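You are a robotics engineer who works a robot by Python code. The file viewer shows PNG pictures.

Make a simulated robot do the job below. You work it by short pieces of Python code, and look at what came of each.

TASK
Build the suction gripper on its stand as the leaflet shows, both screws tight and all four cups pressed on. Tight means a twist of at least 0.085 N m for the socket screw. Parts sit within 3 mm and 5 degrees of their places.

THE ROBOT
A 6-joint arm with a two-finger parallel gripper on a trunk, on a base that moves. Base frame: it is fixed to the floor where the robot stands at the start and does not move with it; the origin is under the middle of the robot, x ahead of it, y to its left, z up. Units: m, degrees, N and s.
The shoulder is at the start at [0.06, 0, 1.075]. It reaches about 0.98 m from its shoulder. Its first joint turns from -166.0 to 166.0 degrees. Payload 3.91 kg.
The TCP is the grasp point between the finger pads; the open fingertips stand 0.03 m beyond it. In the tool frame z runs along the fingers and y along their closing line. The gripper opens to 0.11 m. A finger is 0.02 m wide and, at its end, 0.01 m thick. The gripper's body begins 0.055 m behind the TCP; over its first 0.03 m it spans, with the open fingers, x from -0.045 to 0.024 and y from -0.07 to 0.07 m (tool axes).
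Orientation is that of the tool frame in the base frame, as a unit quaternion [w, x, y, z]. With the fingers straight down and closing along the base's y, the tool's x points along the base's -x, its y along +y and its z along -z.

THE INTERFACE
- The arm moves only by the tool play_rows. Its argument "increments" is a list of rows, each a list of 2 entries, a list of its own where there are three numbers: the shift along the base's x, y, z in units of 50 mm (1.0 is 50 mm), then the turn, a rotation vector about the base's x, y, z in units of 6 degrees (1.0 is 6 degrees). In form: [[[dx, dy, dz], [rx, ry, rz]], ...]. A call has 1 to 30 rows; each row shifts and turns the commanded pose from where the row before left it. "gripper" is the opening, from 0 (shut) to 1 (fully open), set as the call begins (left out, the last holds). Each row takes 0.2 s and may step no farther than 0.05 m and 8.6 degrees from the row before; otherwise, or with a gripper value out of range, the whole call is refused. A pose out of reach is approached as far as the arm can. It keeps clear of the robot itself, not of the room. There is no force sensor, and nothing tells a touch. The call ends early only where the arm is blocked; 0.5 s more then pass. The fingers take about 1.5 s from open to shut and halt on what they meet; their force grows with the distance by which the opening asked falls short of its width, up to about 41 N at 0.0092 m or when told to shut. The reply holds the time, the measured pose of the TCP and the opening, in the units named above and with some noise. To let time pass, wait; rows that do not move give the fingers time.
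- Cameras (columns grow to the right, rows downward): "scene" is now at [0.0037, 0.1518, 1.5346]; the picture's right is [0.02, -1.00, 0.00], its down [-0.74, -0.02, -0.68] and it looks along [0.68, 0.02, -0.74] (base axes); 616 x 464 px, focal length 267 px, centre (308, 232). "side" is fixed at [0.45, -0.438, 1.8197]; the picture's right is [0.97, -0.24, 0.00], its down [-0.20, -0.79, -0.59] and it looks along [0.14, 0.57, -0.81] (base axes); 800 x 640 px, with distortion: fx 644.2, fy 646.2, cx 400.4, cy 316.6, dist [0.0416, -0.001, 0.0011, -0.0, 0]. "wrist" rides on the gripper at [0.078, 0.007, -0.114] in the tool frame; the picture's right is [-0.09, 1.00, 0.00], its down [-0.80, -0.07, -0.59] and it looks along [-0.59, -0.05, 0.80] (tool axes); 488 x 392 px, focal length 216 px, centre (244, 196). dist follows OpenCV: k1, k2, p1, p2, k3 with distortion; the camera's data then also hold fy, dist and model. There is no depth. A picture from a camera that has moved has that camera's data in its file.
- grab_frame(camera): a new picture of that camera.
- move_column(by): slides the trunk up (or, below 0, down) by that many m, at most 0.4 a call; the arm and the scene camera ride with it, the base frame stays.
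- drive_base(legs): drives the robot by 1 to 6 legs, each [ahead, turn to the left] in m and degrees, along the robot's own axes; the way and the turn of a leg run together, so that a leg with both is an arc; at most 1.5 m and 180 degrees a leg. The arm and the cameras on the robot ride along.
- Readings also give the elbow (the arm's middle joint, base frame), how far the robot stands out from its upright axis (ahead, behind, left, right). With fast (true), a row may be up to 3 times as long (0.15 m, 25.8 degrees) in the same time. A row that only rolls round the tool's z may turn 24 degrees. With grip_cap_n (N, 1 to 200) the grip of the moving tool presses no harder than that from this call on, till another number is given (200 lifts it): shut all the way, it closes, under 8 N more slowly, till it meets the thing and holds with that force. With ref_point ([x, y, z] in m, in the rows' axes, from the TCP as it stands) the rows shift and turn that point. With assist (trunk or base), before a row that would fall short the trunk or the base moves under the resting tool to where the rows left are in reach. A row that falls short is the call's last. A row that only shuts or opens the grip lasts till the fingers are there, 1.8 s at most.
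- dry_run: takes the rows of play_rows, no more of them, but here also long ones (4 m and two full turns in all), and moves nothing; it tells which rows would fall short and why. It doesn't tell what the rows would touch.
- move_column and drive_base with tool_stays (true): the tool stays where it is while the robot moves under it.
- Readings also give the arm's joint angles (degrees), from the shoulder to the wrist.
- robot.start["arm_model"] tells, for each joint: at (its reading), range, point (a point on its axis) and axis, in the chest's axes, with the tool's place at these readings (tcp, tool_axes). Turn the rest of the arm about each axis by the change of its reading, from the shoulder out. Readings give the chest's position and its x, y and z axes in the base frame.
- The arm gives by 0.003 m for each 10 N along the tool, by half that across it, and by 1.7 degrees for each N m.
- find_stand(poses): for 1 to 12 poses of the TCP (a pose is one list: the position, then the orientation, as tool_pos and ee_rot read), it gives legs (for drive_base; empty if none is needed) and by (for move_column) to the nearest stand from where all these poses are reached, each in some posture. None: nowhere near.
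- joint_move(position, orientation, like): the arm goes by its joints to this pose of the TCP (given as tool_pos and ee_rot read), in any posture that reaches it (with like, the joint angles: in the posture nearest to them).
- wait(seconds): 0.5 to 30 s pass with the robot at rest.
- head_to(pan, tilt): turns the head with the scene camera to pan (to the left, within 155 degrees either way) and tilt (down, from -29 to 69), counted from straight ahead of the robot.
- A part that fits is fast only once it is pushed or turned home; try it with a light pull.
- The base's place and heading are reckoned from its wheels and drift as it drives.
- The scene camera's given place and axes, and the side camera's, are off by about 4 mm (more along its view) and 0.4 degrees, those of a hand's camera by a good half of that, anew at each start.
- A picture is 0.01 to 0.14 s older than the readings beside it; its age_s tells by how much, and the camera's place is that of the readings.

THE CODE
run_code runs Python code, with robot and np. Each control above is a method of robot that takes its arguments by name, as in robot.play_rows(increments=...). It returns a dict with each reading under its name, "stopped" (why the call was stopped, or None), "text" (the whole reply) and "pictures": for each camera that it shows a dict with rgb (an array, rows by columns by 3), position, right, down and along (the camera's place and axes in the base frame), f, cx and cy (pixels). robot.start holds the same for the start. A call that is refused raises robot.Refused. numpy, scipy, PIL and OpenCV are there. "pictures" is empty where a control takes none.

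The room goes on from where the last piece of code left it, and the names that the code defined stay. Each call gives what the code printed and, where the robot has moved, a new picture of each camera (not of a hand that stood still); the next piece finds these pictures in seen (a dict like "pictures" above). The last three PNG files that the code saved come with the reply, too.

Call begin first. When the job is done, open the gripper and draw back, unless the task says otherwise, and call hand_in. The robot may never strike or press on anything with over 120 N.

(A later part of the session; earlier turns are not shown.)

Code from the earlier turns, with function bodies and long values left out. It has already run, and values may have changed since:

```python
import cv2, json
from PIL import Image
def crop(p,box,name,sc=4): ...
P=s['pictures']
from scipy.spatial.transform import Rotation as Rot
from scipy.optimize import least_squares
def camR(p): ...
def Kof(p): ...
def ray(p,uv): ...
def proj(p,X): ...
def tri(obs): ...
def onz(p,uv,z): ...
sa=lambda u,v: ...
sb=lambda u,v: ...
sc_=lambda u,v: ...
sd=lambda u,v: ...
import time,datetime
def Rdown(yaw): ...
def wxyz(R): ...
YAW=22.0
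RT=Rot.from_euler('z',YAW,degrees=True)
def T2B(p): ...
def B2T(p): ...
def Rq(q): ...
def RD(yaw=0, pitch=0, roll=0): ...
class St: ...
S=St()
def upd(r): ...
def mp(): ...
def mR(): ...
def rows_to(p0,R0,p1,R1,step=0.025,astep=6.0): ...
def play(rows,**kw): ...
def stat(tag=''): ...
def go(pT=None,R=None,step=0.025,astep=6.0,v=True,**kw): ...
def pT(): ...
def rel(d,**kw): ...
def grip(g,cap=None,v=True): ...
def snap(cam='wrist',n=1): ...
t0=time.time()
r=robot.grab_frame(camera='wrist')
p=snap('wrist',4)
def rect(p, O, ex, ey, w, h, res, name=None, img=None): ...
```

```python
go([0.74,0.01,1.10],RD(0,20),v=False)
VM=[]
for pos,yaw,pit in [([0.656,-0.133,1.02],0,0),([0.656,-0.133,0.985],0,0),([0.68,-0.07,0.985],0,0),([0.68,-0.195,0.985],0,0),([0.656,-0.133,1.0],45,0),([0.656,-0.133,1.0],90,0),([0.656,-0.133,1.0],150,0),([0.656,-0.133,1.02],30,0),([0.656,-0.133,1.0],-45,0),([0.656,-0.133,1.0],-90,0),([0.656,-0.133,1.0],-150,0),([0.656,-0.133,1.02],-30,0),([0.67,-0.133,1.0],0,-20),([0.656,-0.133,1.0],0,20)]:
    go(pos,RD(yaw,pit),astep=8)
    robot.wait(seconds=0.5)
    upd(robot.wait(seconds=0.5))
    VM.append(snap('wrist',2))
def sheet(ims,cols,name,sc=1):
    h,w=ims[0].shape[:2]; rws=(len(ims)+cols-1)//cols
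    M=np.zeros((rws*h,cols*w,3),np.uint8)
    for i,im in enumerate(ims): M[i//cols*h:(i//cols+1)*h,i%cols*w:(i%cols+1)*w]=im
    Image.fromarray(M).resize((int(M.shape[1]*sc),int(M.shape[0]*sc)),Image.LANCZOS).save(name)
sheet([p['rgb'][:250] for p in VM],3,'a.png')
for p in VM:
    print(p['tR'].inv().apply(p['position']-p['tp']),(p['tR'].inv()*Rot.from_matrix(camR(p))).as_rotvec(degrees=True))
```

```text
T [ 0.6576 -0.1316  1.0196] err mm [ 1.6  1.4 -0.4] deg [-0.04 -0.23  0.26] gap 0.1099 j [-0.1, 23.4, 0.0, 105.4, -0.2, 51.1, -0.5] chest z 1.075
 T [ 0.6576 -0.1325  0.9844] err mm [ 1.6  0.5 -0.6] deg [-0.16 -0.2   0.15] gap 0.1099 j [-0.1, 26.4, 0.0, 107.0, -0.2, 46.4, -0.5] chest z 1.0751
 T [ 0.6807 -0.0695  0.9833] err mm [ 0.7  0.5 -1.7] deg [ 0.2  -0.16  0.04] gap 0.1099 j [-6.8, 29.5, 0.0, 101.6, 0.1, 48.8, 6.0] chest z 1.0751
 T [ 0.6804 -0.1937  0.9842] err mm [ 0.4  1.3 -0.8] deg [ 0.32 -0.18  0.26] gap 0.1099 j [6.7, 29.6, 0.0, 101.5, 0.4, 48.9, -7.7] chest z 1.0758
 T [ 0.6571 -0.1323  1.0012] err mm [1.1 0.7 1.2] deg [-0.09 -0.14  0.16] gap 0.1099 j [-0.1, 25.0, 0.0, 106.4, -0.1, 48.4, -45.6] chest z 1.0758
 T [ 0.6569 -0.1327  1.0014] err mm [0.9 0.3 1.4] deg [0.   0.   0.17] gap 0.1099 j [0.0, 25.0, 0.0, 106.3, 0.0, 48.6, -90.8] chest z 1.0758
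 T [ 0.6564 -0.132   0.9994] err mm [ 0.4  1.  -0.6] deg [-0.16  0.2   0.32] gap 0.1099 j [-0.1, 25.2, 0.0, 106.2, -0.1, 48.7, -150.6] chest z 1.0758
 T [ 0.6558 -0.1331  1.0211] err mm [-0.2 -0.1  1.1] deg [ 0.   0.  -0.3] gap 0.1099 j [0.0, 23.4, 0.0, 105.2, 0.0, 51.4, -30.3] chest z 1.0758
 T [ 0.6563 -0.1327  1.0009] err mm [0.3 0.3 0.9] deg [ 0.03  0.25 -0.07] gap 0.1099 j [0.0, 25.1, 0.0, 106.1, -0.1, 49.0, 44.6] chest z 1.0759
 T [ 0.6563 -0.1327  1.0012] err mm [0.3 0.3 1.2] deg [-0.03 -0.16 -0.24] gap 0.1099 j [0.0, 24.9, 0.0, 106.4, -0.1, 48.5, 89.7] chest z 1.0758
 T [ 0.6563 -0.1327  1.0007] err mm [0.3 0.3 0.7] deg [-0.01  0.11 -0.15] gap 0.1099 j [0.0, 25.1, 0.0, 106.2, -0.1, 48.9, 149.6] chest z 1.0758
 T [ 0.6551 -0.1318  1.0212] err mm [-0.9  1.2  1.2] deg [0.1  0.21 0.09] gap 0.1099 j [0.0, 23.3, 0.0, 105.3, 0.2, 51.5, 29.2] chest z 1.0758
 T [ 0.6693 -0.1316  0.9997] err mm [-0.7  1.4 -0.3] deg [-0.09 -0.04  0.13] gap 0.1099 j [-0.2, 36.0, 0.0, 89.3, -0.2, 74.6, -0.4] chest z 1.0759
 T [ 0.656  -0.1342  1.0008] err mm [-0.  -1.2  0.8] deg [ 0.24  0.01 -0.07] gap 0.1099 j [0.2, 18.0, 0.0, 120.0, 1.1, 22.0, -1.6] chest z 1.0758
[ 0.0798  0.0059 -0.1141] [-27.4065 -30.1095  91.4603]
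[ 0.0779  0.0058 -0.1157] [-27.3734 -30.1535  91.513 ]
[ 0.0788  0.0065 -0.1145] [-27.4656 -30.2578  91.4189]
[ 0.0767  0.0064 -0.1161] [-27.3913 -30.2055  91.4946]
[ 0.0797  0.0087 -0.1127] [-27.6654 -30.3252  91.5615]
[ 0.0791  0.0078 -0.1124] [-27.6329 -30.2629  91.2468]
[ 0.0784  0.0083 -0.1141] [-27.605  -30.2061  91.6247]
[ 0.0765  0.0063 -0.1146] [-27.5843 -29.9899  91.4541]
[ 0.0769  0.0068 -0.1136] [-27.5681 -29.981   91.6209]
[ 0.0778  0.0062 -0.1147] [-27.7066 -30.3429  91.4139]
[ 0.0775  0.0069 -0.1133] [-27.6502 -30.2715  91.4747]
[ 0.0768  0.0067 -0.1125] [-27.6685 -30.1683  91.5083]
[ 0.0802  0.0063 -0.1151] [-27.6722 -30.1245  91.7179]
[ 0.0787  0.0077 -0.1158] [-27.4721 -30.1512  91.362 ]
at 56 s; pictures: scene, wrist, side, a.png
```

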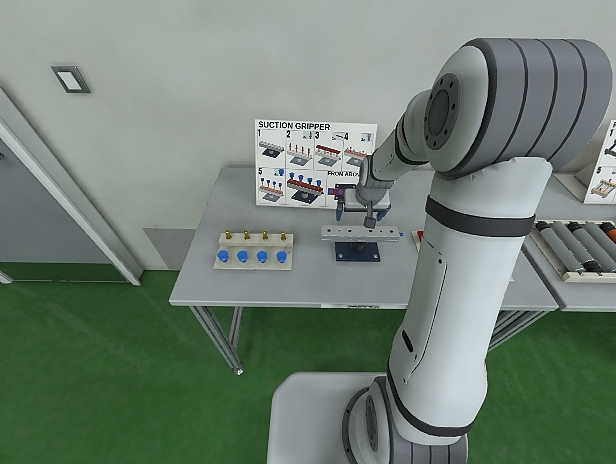

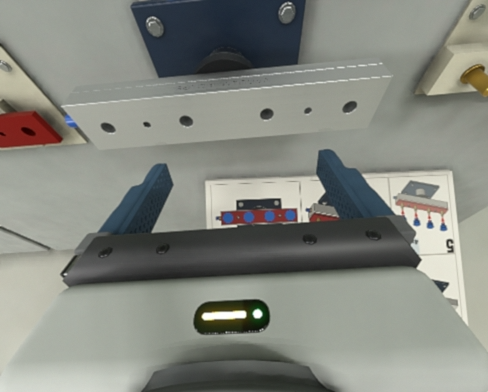

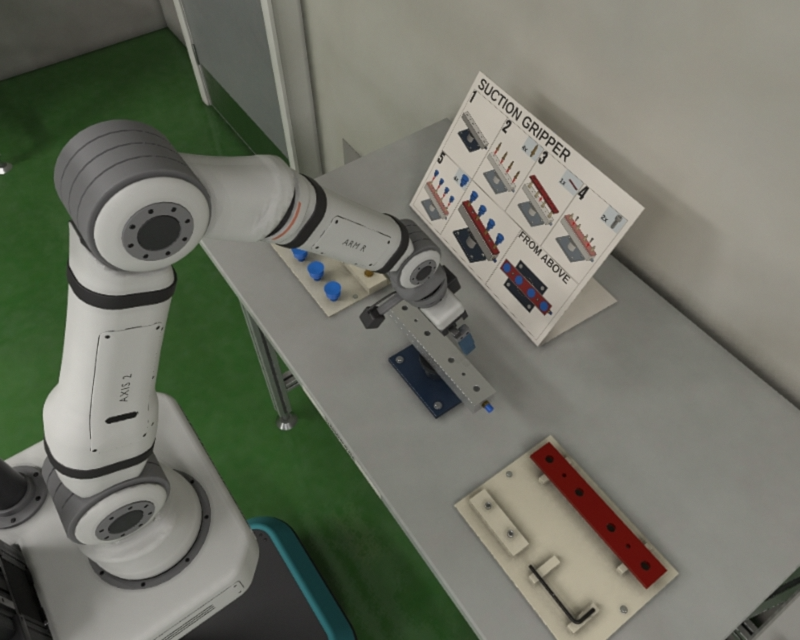

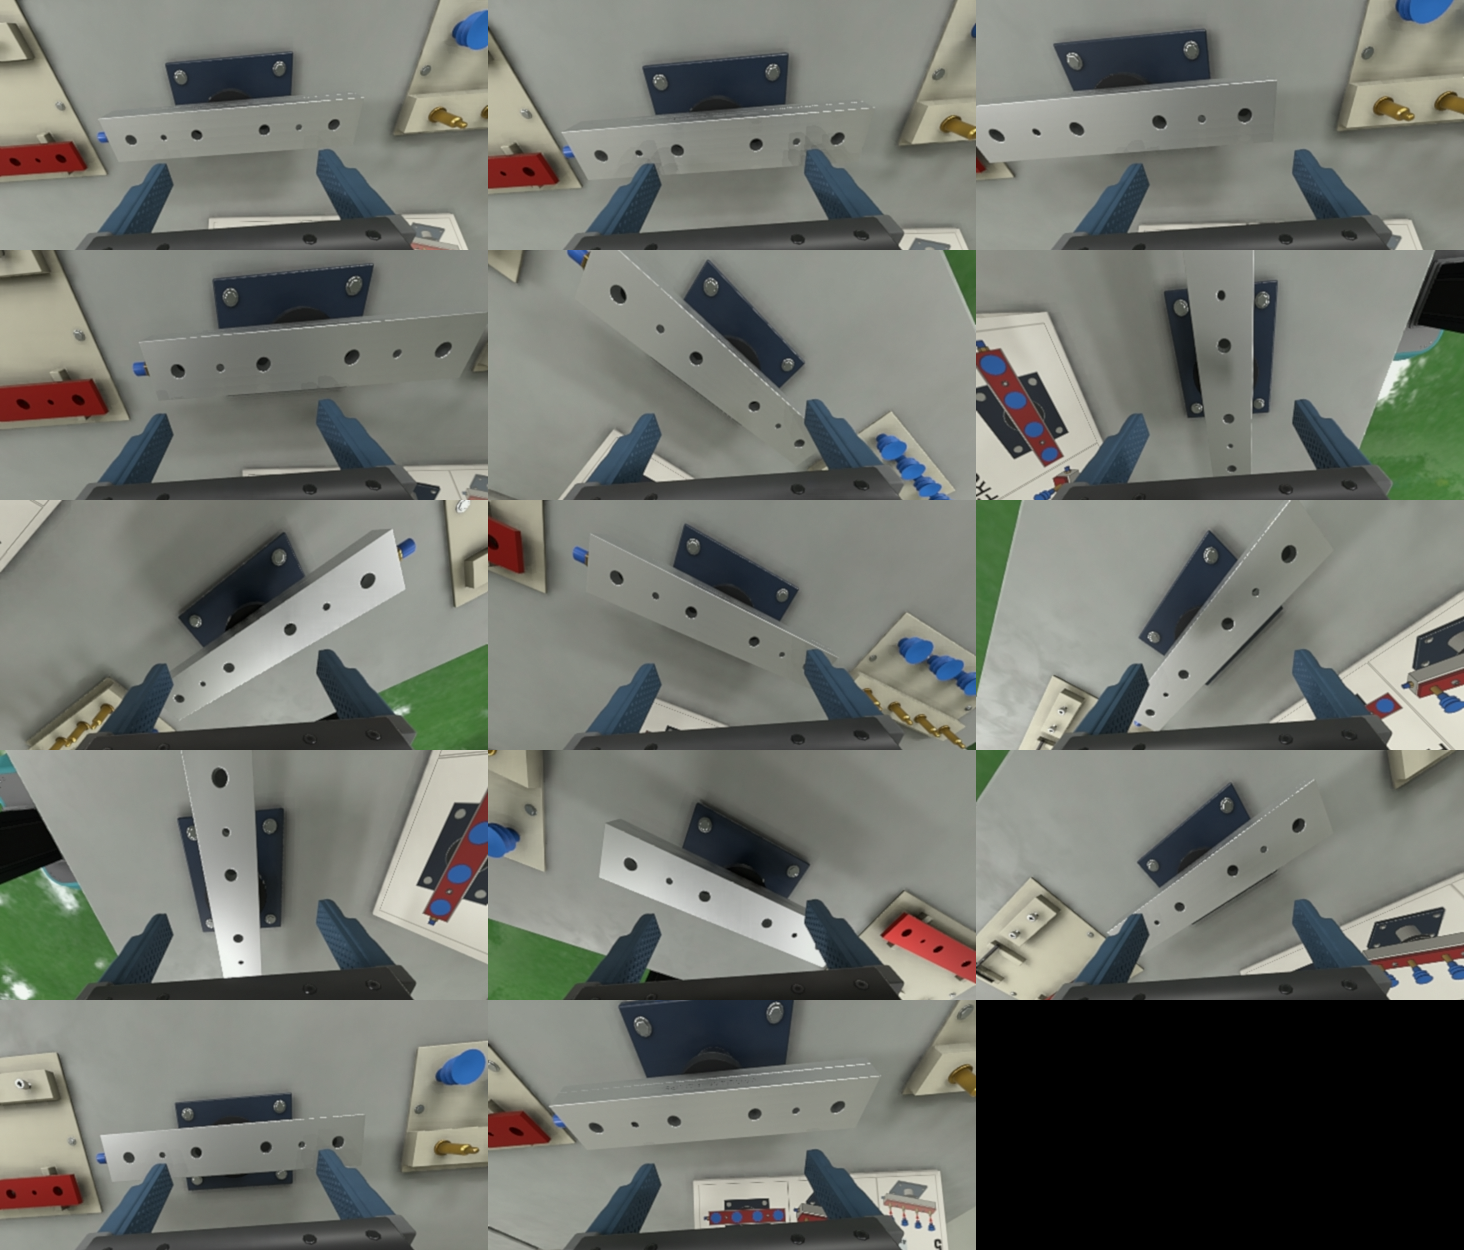

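```python
for p in VM:
    print(p['cR'].inv().apply(p['position']-p['cp']),(p['cR'].inv()*Rot.from_matrix(camR(p))).as_rotvec(degrees=True))
def gray(p): 
    im=p['img'] if 'img' in p else p['rgb'].astype(np.float32)
    return im.mean(2).astype(np.float32)
from scipy.ndimage import map_coordinates
def blob(p,uv,rad,dark=True,g=None):
    # centre of a dark blob by subpixel edge + ellipse fit; pixel centres at +0.5
    g=gray(p) if g is None else g
    u,v=uv
    x0,y0=int(u),int(v); w=int(rad*2.2+3)
    if x0-w<0 or y0-w<0 or x0+w>=g.shape[1] or y0+w>=g.shape[0]: return None
    sub=cv2.GaussianBlur(g[y0-w:y0+w+1,x0-w:x0+w+1],(0,0),max(rad*0.5,0.8))
    iy,ix=np.unravel_index(np.argmin(sub),sub.shape); c=np.array([x0-w+ix,y0-w+iy],float)
    for it in range(4):
        pts=[]
        for a in np.linspace(0,2*np.pi,32,endpoint=False):
            rr=np.arange(0,rad*1.6+2.5,0.1); d=np.array([np.cos(a),np.sin(a)])
            val=map_coordinates(g,[c[1]+rr*d[1],c[0]+rr*d[0]],order=1)
            out=val[-8:].mean(); inn=val[:max(3,int(rad*6))].mean(); th=(out+inn)/2
            k=np.where(val<th)[0]
            if len(k)==0 or k[-1]>=len(rr)-2: continue
            k=k[-1]; pts.append(c+d*(rr[k]+0.1*(th-val[k])/(val[k+1]-val[k]+1e-9)))
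        if len(pts)<20: return None
        e=cv2.fitEllipse(np.array(pts,np.float32)); c=np.array(e[0])
    return c+0.5,e[1]
H0=np.array([T2B([0.6555,-0.133+d,0.929]) for d in (0.097,0.065,0.0325,-0.0325,-0.065,-0.097)])
ims=[]
for p in VM[:6]:
    im=p['rgb'][:250].copy()
    for u,v in proj(p,H0): cv2.circle(im,(int(u),int(v)),2,(255,0,0),-1)
    ims.append(im)
sheet(ims,3,'a.png')
```

```text
[ 0.0787  0.0075 -0.1135] [-27.6629 -30.3692  91.2413]
[ 0.0772  0.0064 -0.1148] [-27.63   -30.4132  91.2942]
[ 0.0784  0.0063 -0.1124] [-27.856  -30.1364  91.4601]
[ 0.077   0.0077 -0.1149] [-27.7011 -30.1196  91.3947]
[ 0.0785  0.0081 -0.1138] [-27.5728 -30.3019  91.3898]
[ 0.0786  0.0067 -0.114 ] [-27.6551 -30.1358  91.2738]
[ 0.0782  0.0067 -0.1135] [-27.7241 -30.0469  91.4688]
[ 0.0769  0.0066 -0.1153] [-27.6016 -30.1544  91.5652]
[ 0.0769  0.0076 -0.1147] [-27.467  -30.1412  91.3908]
[ 0.078   0.0054 -0.1152] [-27.8735 -30.1158  91.4886]
[ 0.0779  0.0062 -0.1138] [-27.8095 -30.164   91.3021]
[ 0.0773  0.0074 -0.1142] [-27.5192 -29.9593  91.7205]
[ 0.0809  0.0078 -0.1146] [-27.7049 -30.3252  91.5555]
[ 0.0784  0.0064 -0.1169] [-27.5821 -30.0337  91.5681]
at 56 s; pictures: a.png
```

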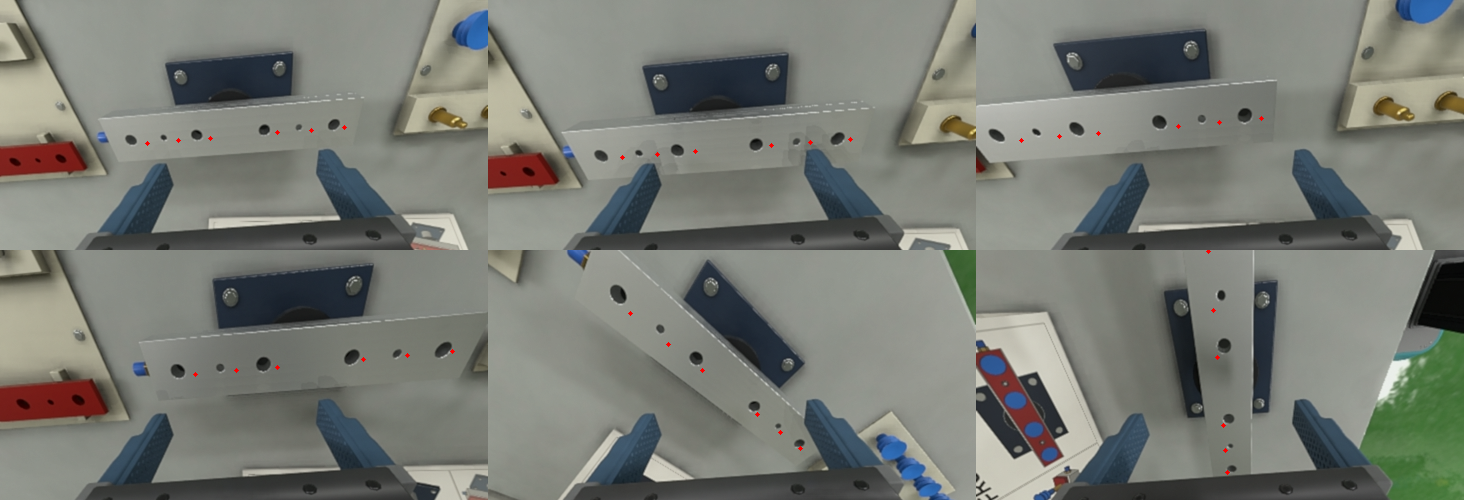

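```python
H0=np.array([T2B([0.6525,-0.146+d,0.929]) for d in (0.0975,0.065,0.0325,-0.0325,-0.065,-0.0975)])
RAD=[0.005,0.0025,0.005,0.005,0.0025,0.005]
OBS=[];ims=[]
for i,p in enumerate(VM):
    im=cv2.resize(p['rgb'][:250],None,fx=2,fy=2,interpolation=cv2.INTER_CUBIC)
    for k,uv in enumerate(proj(p,H0)):
        dist=np.dot(H0[k]-p['position'],p['along']); rad=RAD[k]*p['f']/dist
        if not(0<uv[1]<222): continue
        b=blob(p,uv,rad)
        if b is None: continue
        if max(b[1])>rad*2.6 or min(b[1])<rad*0.9 or np.linalg.norm(b[0]-uv)>8: continue
        OBS.append((i,k,b[0])); cv2.circle(im,(int(b[0][0]*2),int(b[0][1]*2)),2,(255,0,0),-1)
    ims.append(im)
sheet(ims,3,'a.png',0.6)
print(len(OBS))
C0p=np.array([0.078,0.0069,-0.1143]); C0R=Rot.from_rotvec([-27.62,-30.17,91.47],degrees=True)
def fitHE(src,freef=False):
    def res(x):
        cp=C0p+x[:3]; cR=C0R*Rot.from_rotvec(x[3:6]); Hs=x[7:].reshape(-1,3); f=215.6+(x[6] if freef else 0); out=[]
        for i,k,uv in OBS:
            p=VM[i]
            if src=='cmd': tp,tR=p['cp'],p['cR']
            elif src=='meas': tp,tR=p['tp'],p['tR']
            else:
                tR=Rot.from_matrix(camR(p))*C0R.inv(); tp=p['position']-tR.apply(C0p)
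            Y=(tR*cR).inv().apply(Hs[k]-tp-tR.apply(cp)); out+=list(Y[:2]/Y[2]*f+[244,196]-uv)
        return np.array(out+[x[6]*0.01])
    o=least_squares(res,np.r_[np.zeros(7),H0.ravel()],loss='soft_l1')
    print(src,'rms',np.sqrt(np.mean(o.fun**2)),o.x[:3],np.degrees(o.x[3:6]),o.x[6]);print(B2T(o.x[7:].reshape(-1,3)))
    return o
for src in('cmd','meas','cam'): o=fitHE(src)
o=fitHE('cmd',True)
```

```text
52
cmd rms 0.43322878958069766 [ 0.0018  0.0016 -0.0005] [ 0.1039 -0.0688 -0.0016] -4.461224984642509e-18
[[ 0.6486 -0.0474  0.9341]
 [ 0.6482 -0.0796  0.9345]
 [ 0.6479 -0.1117  0.9343]
 [ 0.6473 -0.1762  0.9346]
 [ 0.6474 -0.2086  0.9337]
 [ 0.6471 -0.2412  0.9335]]
meas rms 0.6378356992173677 [-0.      0.0013 -0.001 ] [ 0.5173 -0.0389  0.3676] 7.550043852972466e-19
[[ 0.6498 -0.0467  0.9355]
 [ 0.6493 -0.079   0.9358]
 [ 0.6486 -0.1109  0.9359]
 [ 0.6479 -0.175   0.9351]
 [ 0.6472 -0.2063  0.9363]
 [ 0.6469 -0.2383  0.936 ]]
cam rms 0.6989201342849959 [0.0042 0.002  0.0011] [-0.9167 -0.1168 -0.7733] -3.2187041549443096e-18
[[ 0.6474 -0.0488  0.9358]
 [ 0.6477 -0.0804  0.9356]
 [ 0.6481 -0.1123  0.9351]
 [ 0.6482 -0.1765  0.9356]
 [ 0.6476 -0.2081  0.9375]
 [ 0.6478 -0.2404  0.9374]]
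cmd rms 0.4331602895040073 [0.0014 0.0015 0.0003] [ 0.0453 -0.0527  0.0012] -1.2270735714468501
[[ 0.6485 -0.0474  0.9342]
 [ 0.6481 -0.0796  0.9345]
 [ 0.6479 -0.1117  0.9343]
 [ 0.6473 -0.1762  0.9345]
 [ 0.6473 -0.2087  0.9338]
 [ 0.647  -0.2412  0.9336]]
at 56 s; pictures: a.png
```

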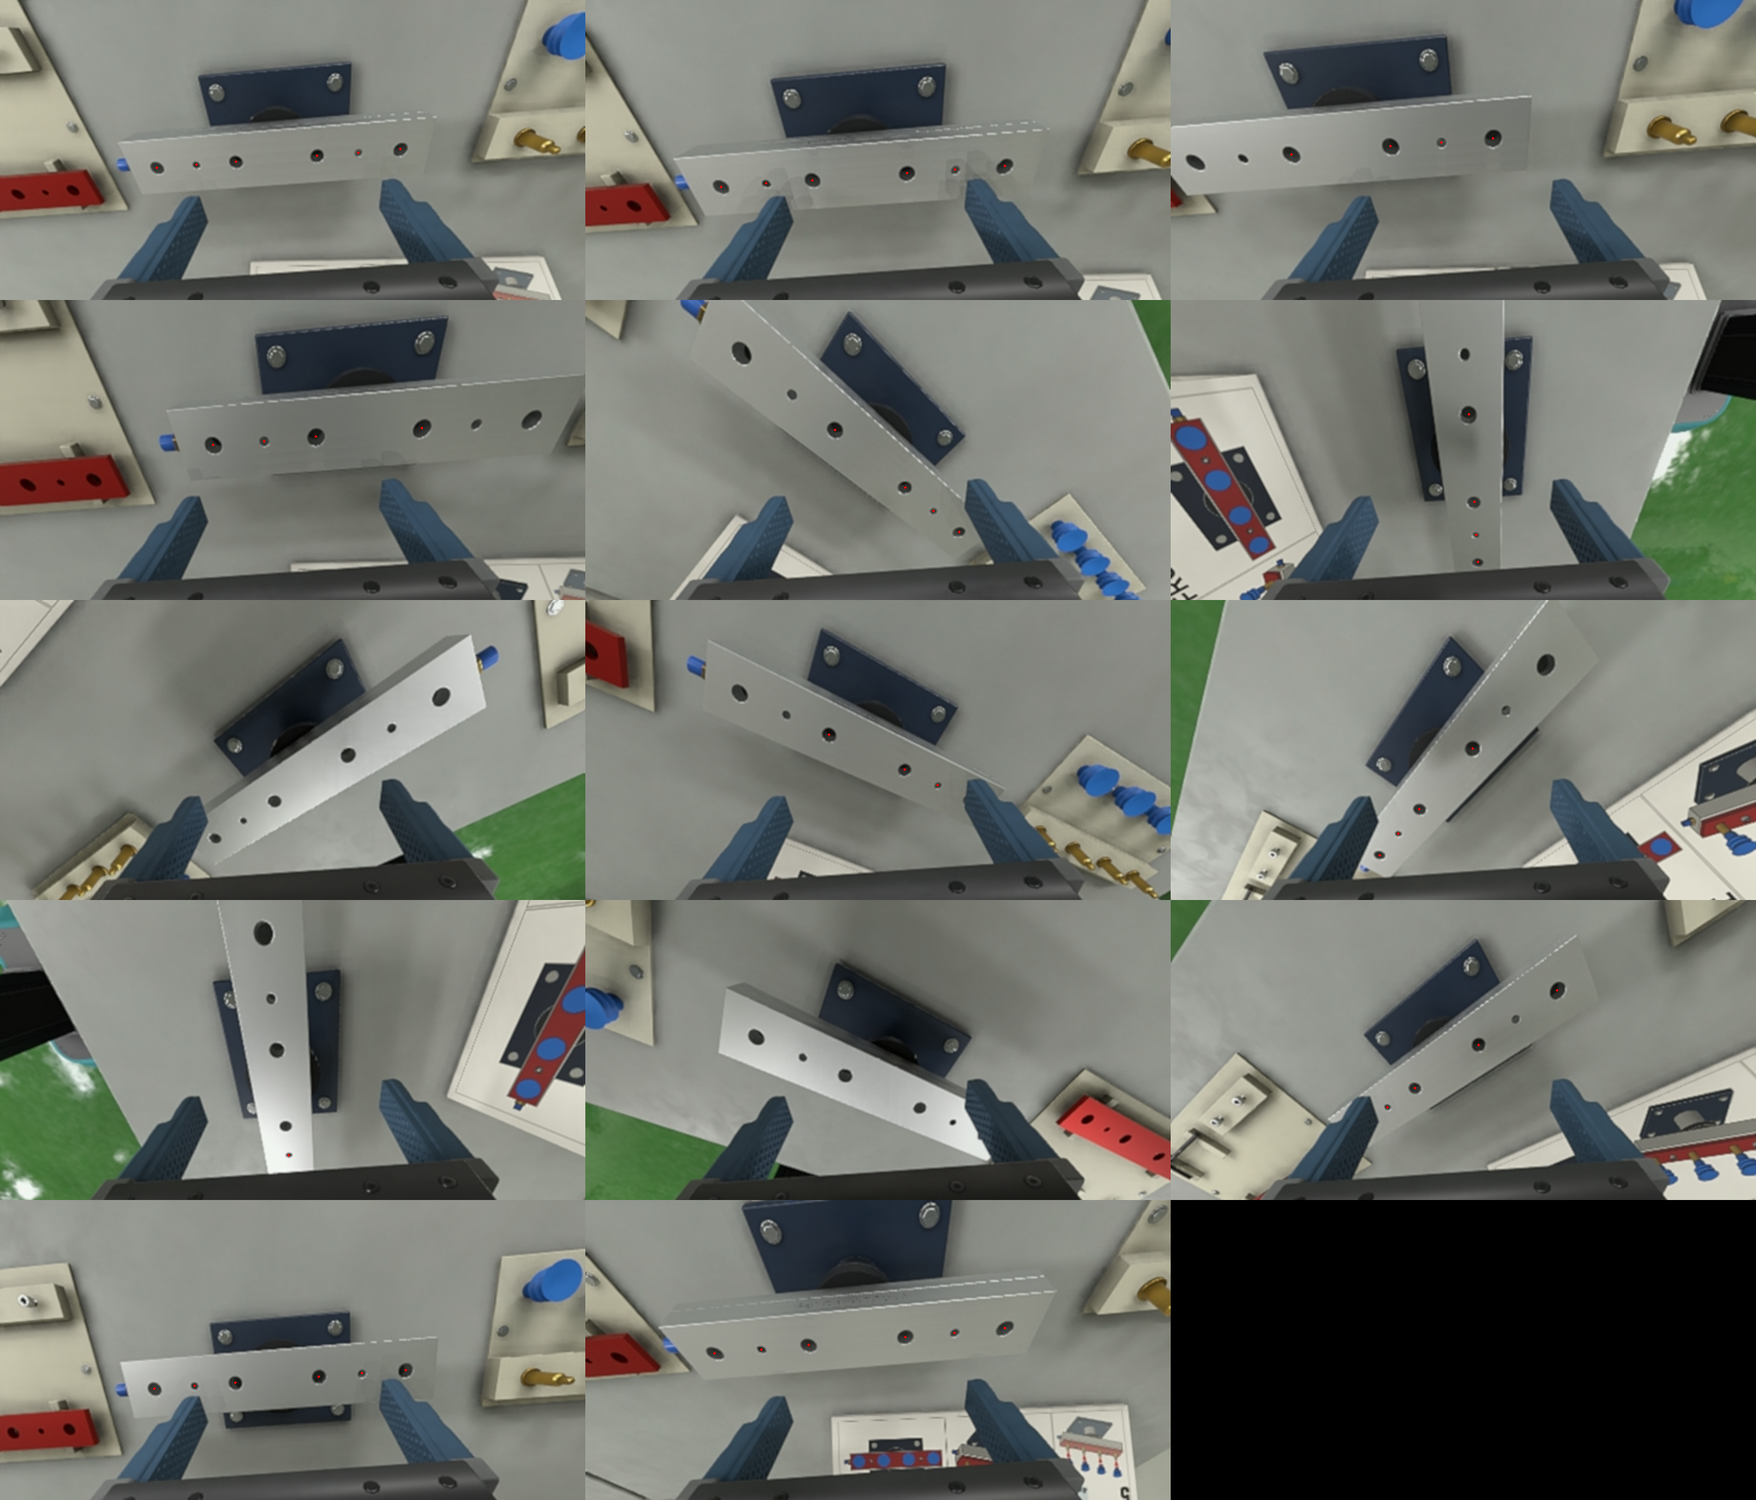

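```python
o=fitHE('cmd')
HE_p=C0p+o.x[:3]; HE_R=C0R*Rot.from_rotvec(o.x[3:6])
def fix(p):
    M=(p['cR']*HE_R).as_matrix()
    p['position']=p['cp']+p['cR'].apply(HE_p); p['right'],p['down'],p['along']=M.T
    return p
for it in range(2):
    H0=o.x[7:].reshape(-1,3)
    OBS=[]
    for i,p0 in enumerate(VM):
        p=fix(dict(p0))
        for k,uv in enumerate(proj(p,H0)):
            dist=np.dot(H0[k]-p['position'],p['along']); rad=RAD[k]*p['f']/dist
            if not(0<uv[1]<222): continue
            b=blob(p,uv,rad)
            if b is None: continue
            if max(b[1])>rad*2.9 or min(b[1])<rad*0.8 or np.linalg.norm(b[0]-uv)>3: continue
            OBS.append((i,k,b[0]))
    print(len(OBS)); o=fitHE('cmd')
    HE_p=C0p+o.x[:3]; HE_R=C0R*Rot.from_rotvec(o.x[3:6])
rs=o.fun[:-1].reshape(-1,2)
for i in range(len(VM)):
    m=np.array([a[0]==i for a in OBS]); print(i,m.sum(),rs[m].mean(0),rs[m].std(0))
J=o.jac; print(np.sqrt(np.diag(np.linalg.pinv(J.T@J)))[:10]*0.45)
Hs=o.x[7:].reshape(-1,3)
ims=[]
for i in (0,1,2,3,6,10,12):
    p=fix(dict(VM[i])); ims.append(rect(p,T2B([0.67,-0.02,0.934]),T2B([0,-1,0]),T2B([-1,0,0]),0.25,0.045,0.0002))
sheet(ims,1,'a.png')
```

```text
cmd rms 0.43322878958069766 [ 0.0018  0.0016 -0.0005] [ 0.1039 -0.0688 -0.0016] -4.461224984642509e-18
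[[ 0.6486 -0.0474  0.9341]
 [ 0.6482 -0.0796  0.9345]
 [ 0.6479 -0.1117  0.9343]
 [ 0.6473 -0.1762  0.9346]
 [ 0.6474 -0.2086  0.9337]
 [ 0.6471 -0.2412  0.9335]]
76
cmd rms 0.4319101744004445 [ 0.002   0.0009 -0.0002] [0.0471 0.1492 0.0806] -3.4420582960224675e-20
[[ 0.6486 -0.0471  0.9339]
 [ 0.6482 -0.0794  0.9342]
 [ 0.6479 -0.1116  0.9342]
 [ 0.6473 -0.176   0.9342]
 [ 0.647  -0.2081  0.9345]
 [ 0.6468 -0.2404  0.9341]]
76
cmd rms 0.4405483928751922 [ 0.0016  0.0003 -0.    ] [0.1452 0.2989 0.1323] 2.200034361906743e-18
[[ 0.6486 -0.0473  0.9341]
 [ 0.6482 -0.0796  0.9343]
 [ 0.6479 -0.1117  0.9342]
 [ 0.6474 -0.176   0.9342]
 [ 0.6471 -0.208   0.9344]
 [ 0.6467 -0.2401  0.9348]]
0 6 [0.0263 0.1633] [0.0996 0.2012]
1 6 [-0.0986  0.4803] [0.4525 0.2518]
2 6 [ 0.7218 -0.1438] [0.3319 0.029 ]
3 6 [ 0.6405 -0.1723] [0.3683 0.078 ]
4 6 [-0.2316  0.1311] [0.1605 0.1258]
5 4 [-0.0094  0.2141] [0.1012 0.0893]
6 5 [-0.2586 -0.3946] [0.1697 0.2933]
7 5 [-0.3042 -0.0696] [0.148  0.2489]
8 5 [-0.1521  0.5011] [0.1069 0.2157]
9 5 [-0.0989  0.2342] [0.1664 0.0485]
10 5 [0.2491 0.1953] [0.0579 0.0896]
11 5 [-0.0554 -0.3836] [0.4784 0.1236]
12 6 [-0.0867 -0.4052] [0.5078 0.1123]
13 6 [-0.778  -0.2105] [0.7978 0.1883]
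[ 0.0005  0.0004  0.0005  0.0026  0.0021  0.0015 44.9999  0.0002  0.0002  0.0005]
at 56 s; pictures: a.png
```

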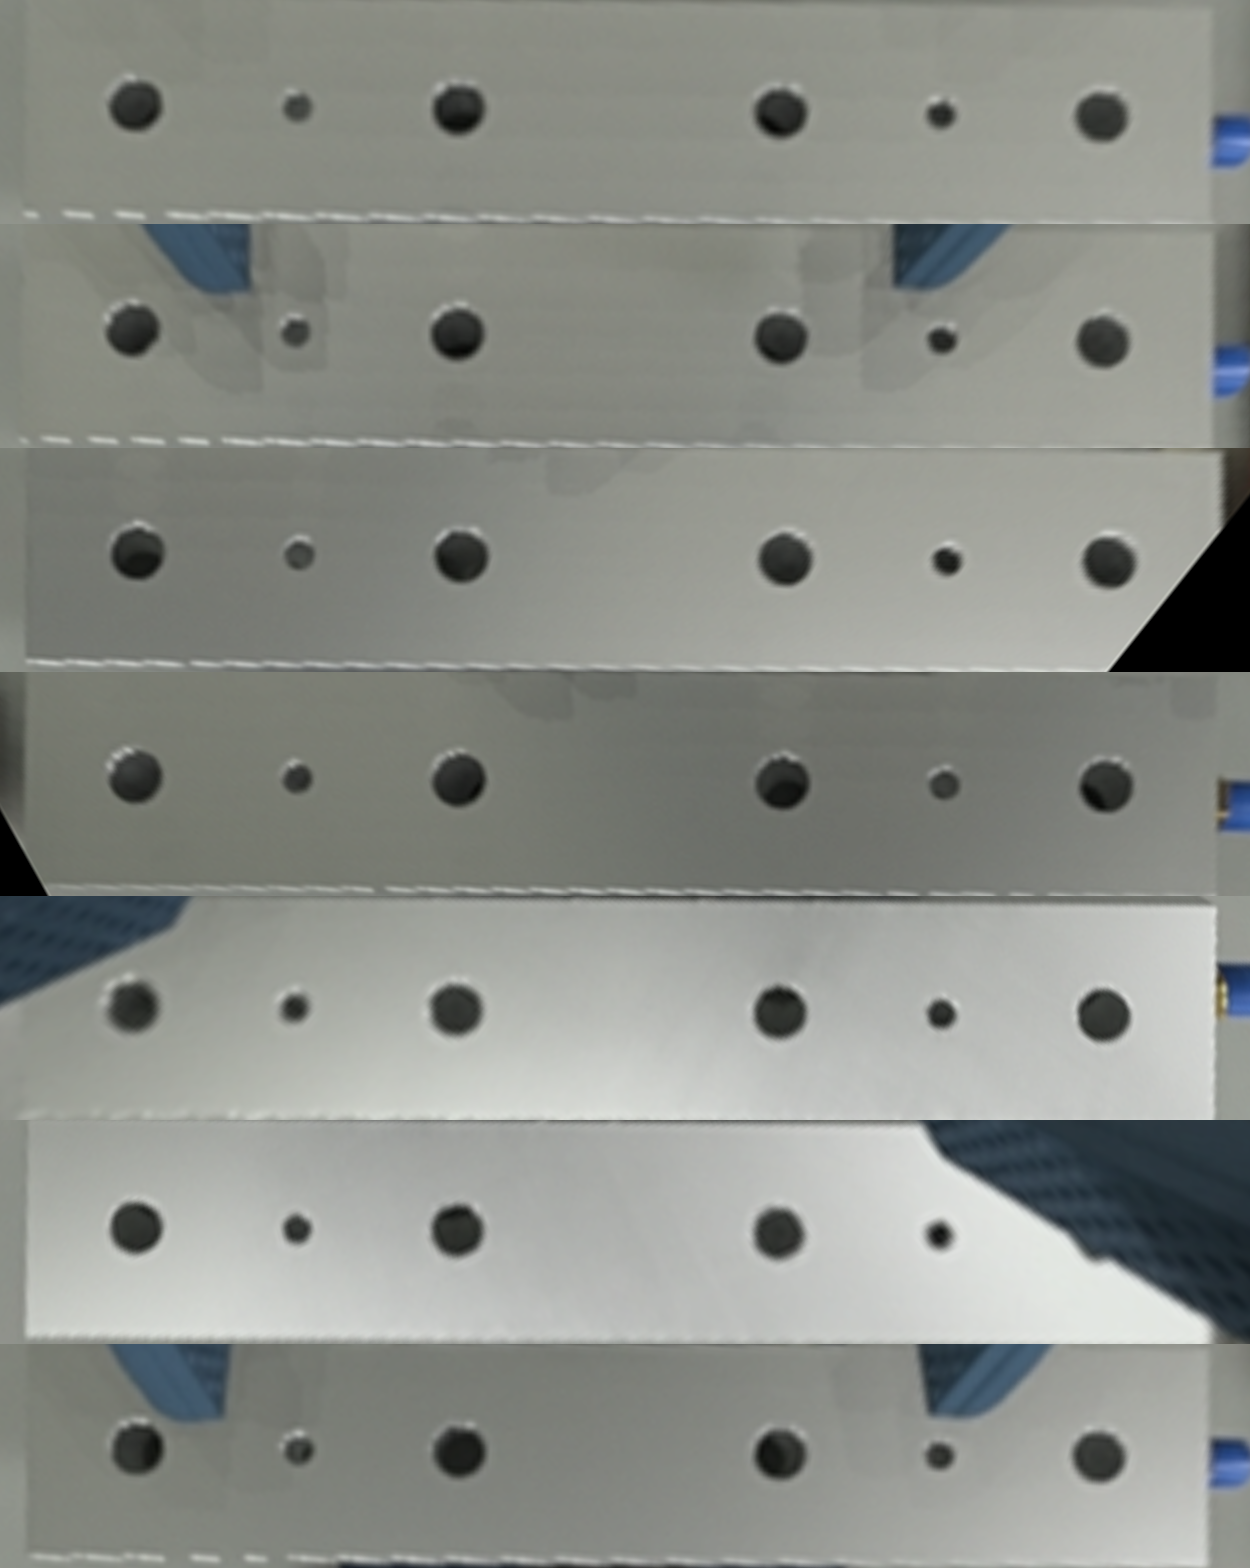

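```python
def settle(t=0.5): upd(robot.wait(seconds=t))
def look(n=2):
    settle(); return fix(snap('wrist',n))
VS=[]
go([0.66,0.0,1.03],RD(0,0),v=False)
for pos,yaw,pit in [([0.67,0.188,0.98],0,0),([0.67,0.25,0.965],0,0),([0.67,0.125,0.965],0,0),([0.60,0.188,0.965],0,0),([0.64,0.188,0.98],90,0),([0.64,0.188,0.98],140,0),([0.64,0.188,0.99],20,0),([0.64,0.188,0.98],-90,0),([0.64,0.188,0.98],-160,0),([0.64,0.188,0.99],-40,0),([0.63,0.188,0.96],0,35),([0.55,0.188,0.93],0,35)]:
    go(pos,RD(yaw,pit),astep=8)
    VS.append(look())
sheet([p['rgb'][:250] for p in VS],3,'a.png')
```

```text
T [0.6699 0.1887 0.9807] err mm [-0.1  0.7  0.7] deg [-0.16 -0.2  -0.1 ] gap 0.1099 j [-31.9, 39.0, 0.0, 85.2, -0.2, 55.7, 31.6] chest z 1.0759
 T [0.6705 0.2505 0.9645] err mm [ 0.5  0.5 -0.5] deg [-0.13 -0.09 -0.1 ] gap 0.1099 j [-36.7, 44.8, 0.0, 76.9, -0.2, 58.2, 36.4] chest z 1.0759
 T [0.6707 0.1265 0.9649] err mm [ 0.7  1.5 -0.1] deg [ 0.09 -0.13 -0.1 ] gap 0.1099 j [-26.5, 36.3, 0.0, 92.8, 0.0, 50.7, 26.0] chest z 1.0758
 T [0.6007 0.1882 0.965 ] err mm [0.7 0.2 0. ] deg [-0.04 -0.22 -0.1 ] gap 0.1099 j [-35.7, 32.9, 0.0, 99.1, -0.3, 47.8, 35.4] chest z 1.0758
 T [0.6412 0.1879 0.9816] err mm [ 1.2 -0.1  1.6] deg [-0.09 -0.06  0.17] gap 0.1099 j [-33.3, 35.7, 0.0, 91.1, -0.1, 53.3, -57.4] chest z 1.0758
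 T [0.6404 0.1875 0.9806] err mm [ 0.4 -0.5  0.6] deg [-0.1   0.06  0.17] gap 0.1099 j [-33.3, 35.7, 0.0, 91.1, -0.1, 53.2, -107.3] chest z 1.0758
 T [0.6403 0.189  0.9913] err mm [0.3 1.  1.3] deg [-0.23  0.   -0.06] gap 0.1099 j [-33.4, 35.0, 0.0, 90.4, -0.2, 54.7, 13.0] chest z 1.0758
 T [0.6395 0.1886 0.983 ] err mm [-0.5  0.6  3. ] deg [ 0.09  0.06 -0.08] gap 0.1099 j [-33.3, 35.5, 0.0, 91.1, 0.1, 53.3, 122.6] chest z 1.0758
 T [0.6414 0.1867 0.9819] err mm [ 1.4 -1.3  1.9] deg [ 0.23  0.11 19.44] gap 0.1099 j [-33.1, 35.6, 0.0, 91.1, 0.3, 53.3, 172.9] chest z 1.0758
 T [0.6409 0.1876 0.9921] err mm [ 0.9 -0.4  2.1] deg [-0.3   0.18 19.72] gap 0.1099 j [-33.3, 35.0, 0.0, 90.3, -0.3, 55.0, 53.3] chest z 1.0758
 T [0.6317 0.1874 0.9628] err mm [ 1.7 -0.6  2.8] deg [-11.53   0.14  15.76] gap 0.1099 j [-41.6, 29.6, 0.0, 113.7, -69.1, 24.1, 83.3] chest z 1.0759
 T [0.5502 0.187  0.933 ] err mm [ 0.2 -1.   3. ] deg [-11.55   0.03  15.75] gap 0.1099 j [-48.7, 27.7, 0.0, 124.6, -84.0, 25.8, 106.4] chest z 1.0759
at 88 s; pictures: scene, wrist, side, a.png
```

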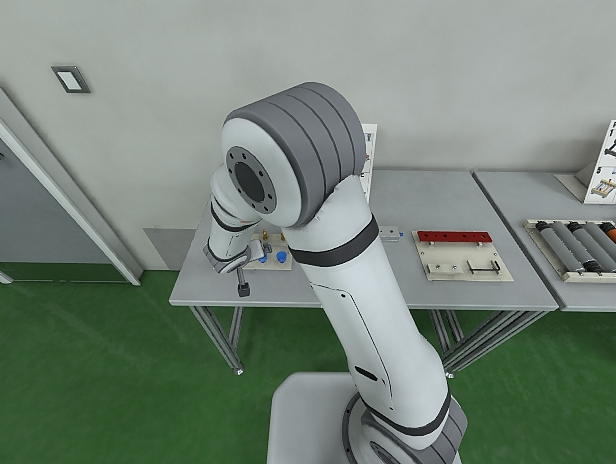

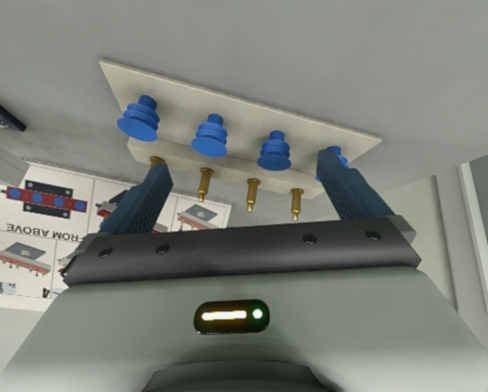

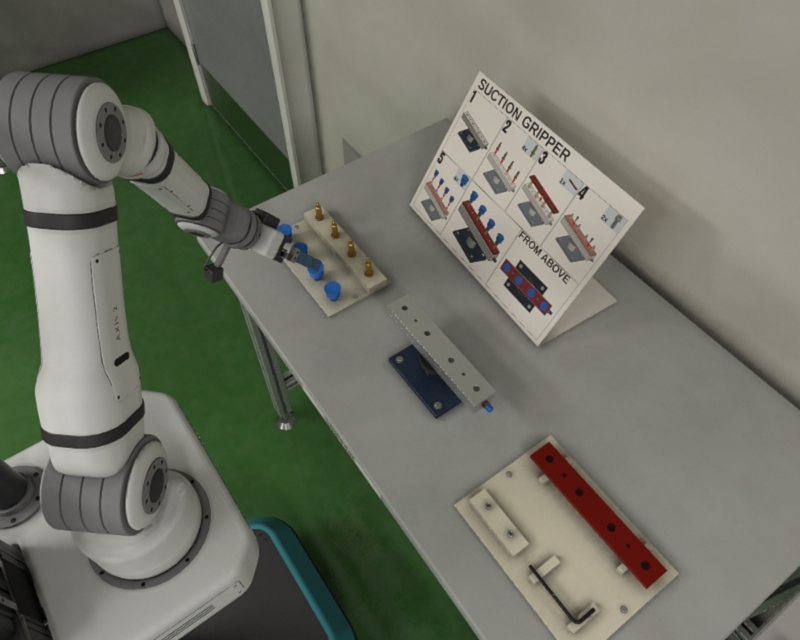

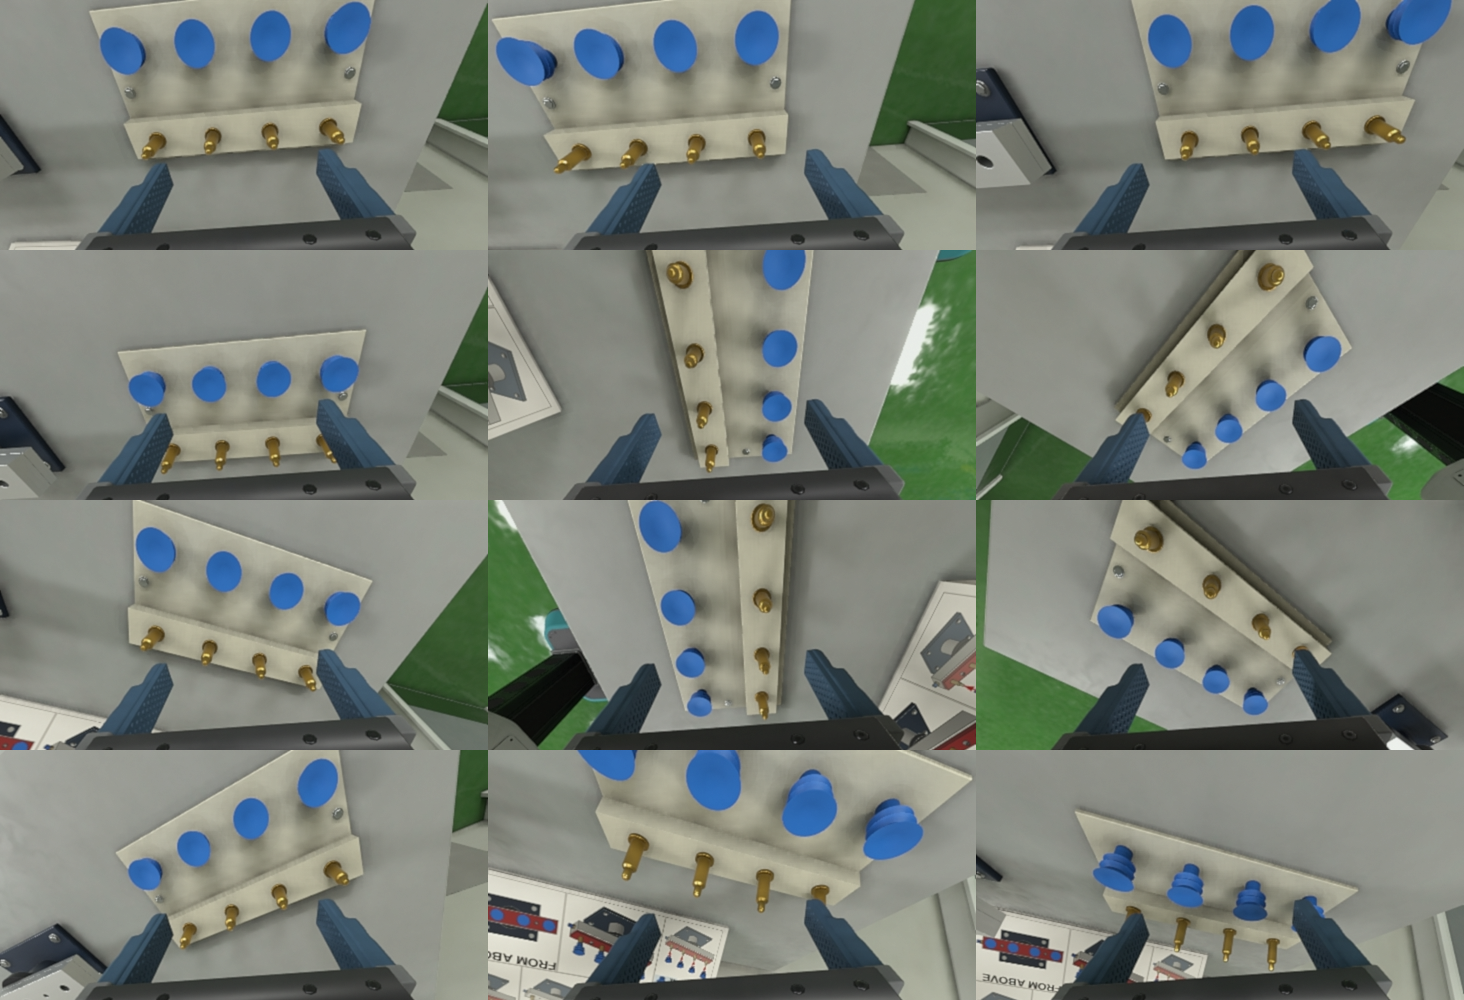

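```python
S.p=mp(); S.R=mR()
def go(pT=None,R=None,step=0.025,astep=6.0,v=True,tol=0.006,**kw):
    p1=S.p.copy() if pT is None else T2B(pT); R1=S.R if R is None else R
    r=play(rows_to(S.p,S.R,p1,R1,step,astep),**kw)
    S.p=p1; S.R=R1
    bad=r['stopped'] or np.linalg.norm(mp()-p1)>tol or (mR()*R1.inv()).magnitude()>np.radians(2.5)
    if v or bad: stat()
    if bad:
        print(r['text']); raise RuntimeError('off pose')
    return r
go([0.58,0.188,1.03],RD(0,0))
VR=[];E=[]
for pos,yaw,pit in [([0.648,-0.10,1.02],0,0),([0.648,-0.144,0.99],0,0),([0.67,-0.09,0.99],0,0),([0.67,-0.195,0.99],0,0),([0.648,-0.144,1.0],60,0),([0.648,-0.144,1.0],120,0),([0.648,-0.144,1.01],20,0),([0.648,-0.144,1.0],-60,0),([0.648,-0.144,1.0],-120,0),([0.648,-0.144,1.0],-20,0),([0.67,-0.144,1.0],0,-20),([0.648,-0.144,1.0],0,20)]:
    go(pos,RD(yaw,pit),astep=8,v=False)
    VR.append(look())
    E.append(np.r_[B2T(mp()-S.p)*1000,(S.R.inv()*mR()).as_rotvec(degrees=True)])
print(np.mean(E,0),np.std(E,0))
print(np.mean([np.r_[B2T(p['tp']-p['cp'])*1000,(p['cR'].inv()*p['tR']).as_rotvec(degrees=True)] for p in VM],0))
```

```text
T [0.5806 0.1882 1.031 ] err mm [0.6 0.2 1. ] deg [0.25 0.07 0.6 ] gap 0.1099 j [-36.7, 26.1, 0.0, 99.1, 0.2, 54.8, 35.5] chest z 1.0758
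[ 0.3258  0.1588  0.95   -0.1579 -0.0456 -0.368 ] [0.7335 0.8216 0.8921 0.0987 0.1443 0.2025]
[ 0.3965  0.6161  0.2786 -0.0523 -0.0674 -0.0631]
at 120 s; pictures: scene, wrist, side
```

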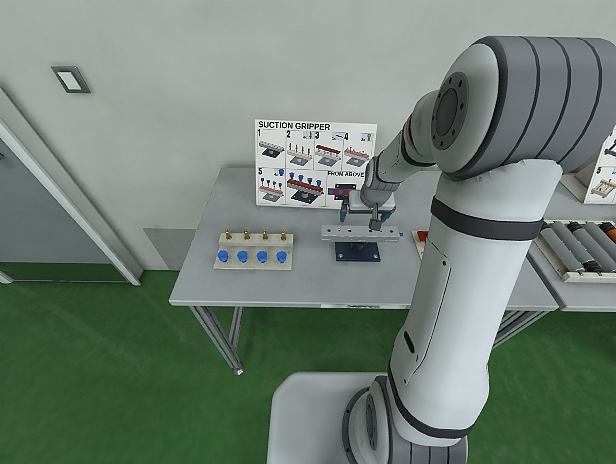

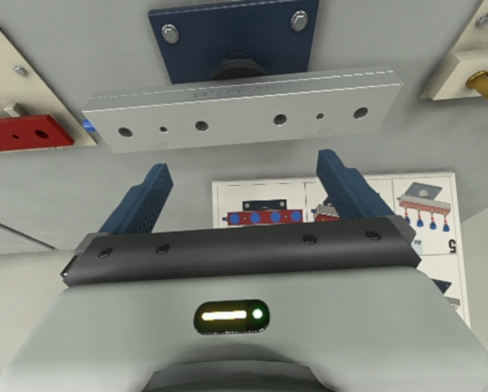

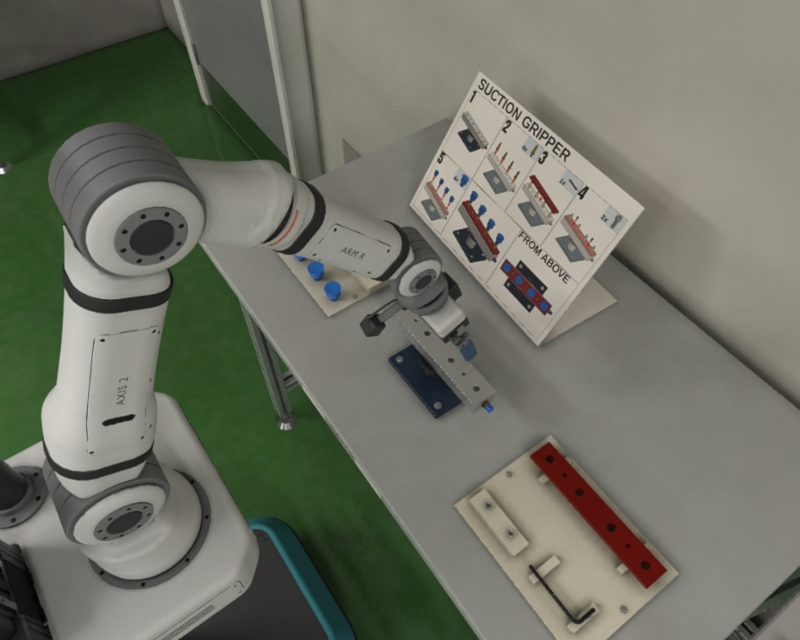

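```python
def holes_in(p,H,RAD,tol=4):
    out=[]
    for k,uv in enumerate(proj(p,H)):
        dist=np.dot(H[k]-p['position'],p['along']); rad=RAD[k]*p['f']/dist
        if not(0<uv[1]<222): continue
        b=blob(p,uv,rad)
        if b is None: continue
        if max(b[1])>rad*2.9 or min(b[1])<rad*0.8 or np.linalg.norm(b[0]-uv)>tol: continue
        out.append((k,b[0]))
    return out
ALL=VM+VR; ses=[0]*len(VM)+[1]*len(VR)
OB=[holes_in(fix(dict(p)),Hs,RAD) for p in ALL]
print([len(a) for a in OB])
def hole_model(h):
    d=np.array([np.sin(h[3]),np.cos(h[3]),0])
    return T2B(h[:3]+np.outer(np.array([1.5,1,.5,-.5,-1,-1.5])*h[4],d))
N=len(ALL)
def res(x):
    cp=C0p+x[:3]; cR=C0R*Rot.from_rotvec(x[3:6]); H=hole_model(x[6:11]); so=x[11:23].reshape(2,6); pv=x[23:].reshape(N,6); out=[]
    for i,p in enumerate(ALL):
        tp=p['cp']+so[ses[i],:3]+pv[i,:3]; tR=p['cR']*Rot.from_rotvec(so[ses[i],3:]+pv[i,3:])
        ks=[a[0] for a in OB[i]]; uv=np.array([a[1] for a in OB[i]])
        Y=(tR*cR).inv().apply(H[ks]-tp-tR.apply(cp)); out+=list(((Y[:,:2]/Y[:,2:]*215.6+[244,196]-uv)/0.15).ravel())
        out+=list(pv[i,:3]/0.0003)+list(pv[i,3:]/0.0008)
        out+=list((tp-p['tp'])/0.00075)+list((tR.inv()*p['tR']).as_rotvec()/0.0026)
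    return np.array(out+list(x[:3]/0.0025)+list(x[3:6]/0.005))
x0=np.r_[np.zeros(6),0.6476,-0.1438,0.9342,0.009,0.0643,np.zeros(12+6*N)]
o=least_squares(res,x0,loss='soft_l1',x_scale=0.001)
x=o.x; sg=np.sqrt(np.diag(np.linalg.inv(o.jac.T@o.jac)))
print('HE',x[:3]*1000,np.degrees(x[3:6]),'+-',sg[:3]*1000,np.degrees(sg[3:6])); print('holes',x[6:11],sg[6:11]); print(x[11:23].reshape(2,6)*[1000,1000,1000,57.3,57.3,57.3])
print(x[23:].reshape(N,6)*[1000,1000,1000,57.3,57.3,57.3]); print(np.sqrt(np.mean(o.fun**2)))
```

```text
[6, 6, 6, 6, 6, 4, 5, 5, 5, 5, 5, 5, 6, 6, 6, 6, 6, 6, 5, 5, 5, 5, 5, 5, 6, 6]
HE [1.5026 1.4284 0.5489] [ 0.011  -0.101   0.3742] +- [0.3454 0.2921 0.8108] [0.0841 0.1056 0.132 ]
holes [ 0.6479 -0.143   0.9352  0.0142  0.0639] [0.0002 0.0002 0.0007 0.0028 0.0002]
[[-0.0212  0.7244  0.31   -0.0505 -0.0472 -0.0648]
 [ 0.462   0.346   0.9768 -0.1708 -0.043  -0.4043]]
[[ 0.0479  0.2032 -0.2296  0.0248 -0.0124 -0.086 ]
 [ 0.6854  0.1946 -0.6022  0.0418 -0.0195 -0.1072]
 [ 0.636  -0.1489 -1.06   -0.0279 -0.0161 -0.0284]
 [-0.6248  0.6872 -0.3688 -0.0247 -0.0066 -0.0451]
 [ 0.3166  0.1612 -0.3206  0.017   0.0063 -0.0072]
 [ 0.0455  0.1165  0.244  -0.0036  0.0092  0.0103]
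 [ 0.133   0.1357 -0.8597 -0.0081  0.0122  0.0093]
 [ 0.0287 -0.1865  0.1927  0.0041 -0.007   0.0726]
 [ 0.1079 -0.1632  0.5668  0.0296 -0.0114 -0.0365]
 [-0.0979 -0.243  -0.096  -0.0089  0.0008  0.0229]
 [ 0.052  -0.2132  0.1455 -0.0022  0.0003 -0.0305]
 [-0.6373  0.0783  0.6366 -0.0126  0.0302  0.1031]
 [-0.6018  0.025   0.5275  0.0038  0.0011  0.0699]
 [-0.4885 -0.8653  0.9563 -0.0238  0.016   0.0961]
 [-0.3541  0.3114 -0.2389 -0.0142  0.0098 -0.1391]
 [-0.3198  0.607  -0.4543 -0.0048  0.0101 -0.1067]
 [-0.4289 -0.123  -0.3756  0.004   0.0045 -0.087 ]
 [-0.1271 -0.7125 -1.0749  0.0098  0.0036 -0.13  ]
 [ 0.1833 -0.1144 -0.1308  0.0108  0.0069  0.0898]
 [ 0.2561  0.2016  0.1757 -0.0013  0.0164  0.2708]
 [-0.3445  0.076  -0.0229  0.0103  0.0143 -0.0154]
 [ 0.5982 -0.1412  0.3076 -0.0011 -0.03    0.0284]
 [ 0.014  -0.1591  0.493   0.0095 -0.017  -0.0174]
 [ 0.0098  0.1769 -0.0766  0.0074 -0.0151 -0.0003]
 [ 0.2627 -0.4321  0.661  -0.0094  0.0022  0.3014]
 [ 0.2591  0.149   0.8202 -0.0234 -0.0104  0.2565]]
0.9027935195784874
at 120 s; pictures: none, as the robot has not moved
```

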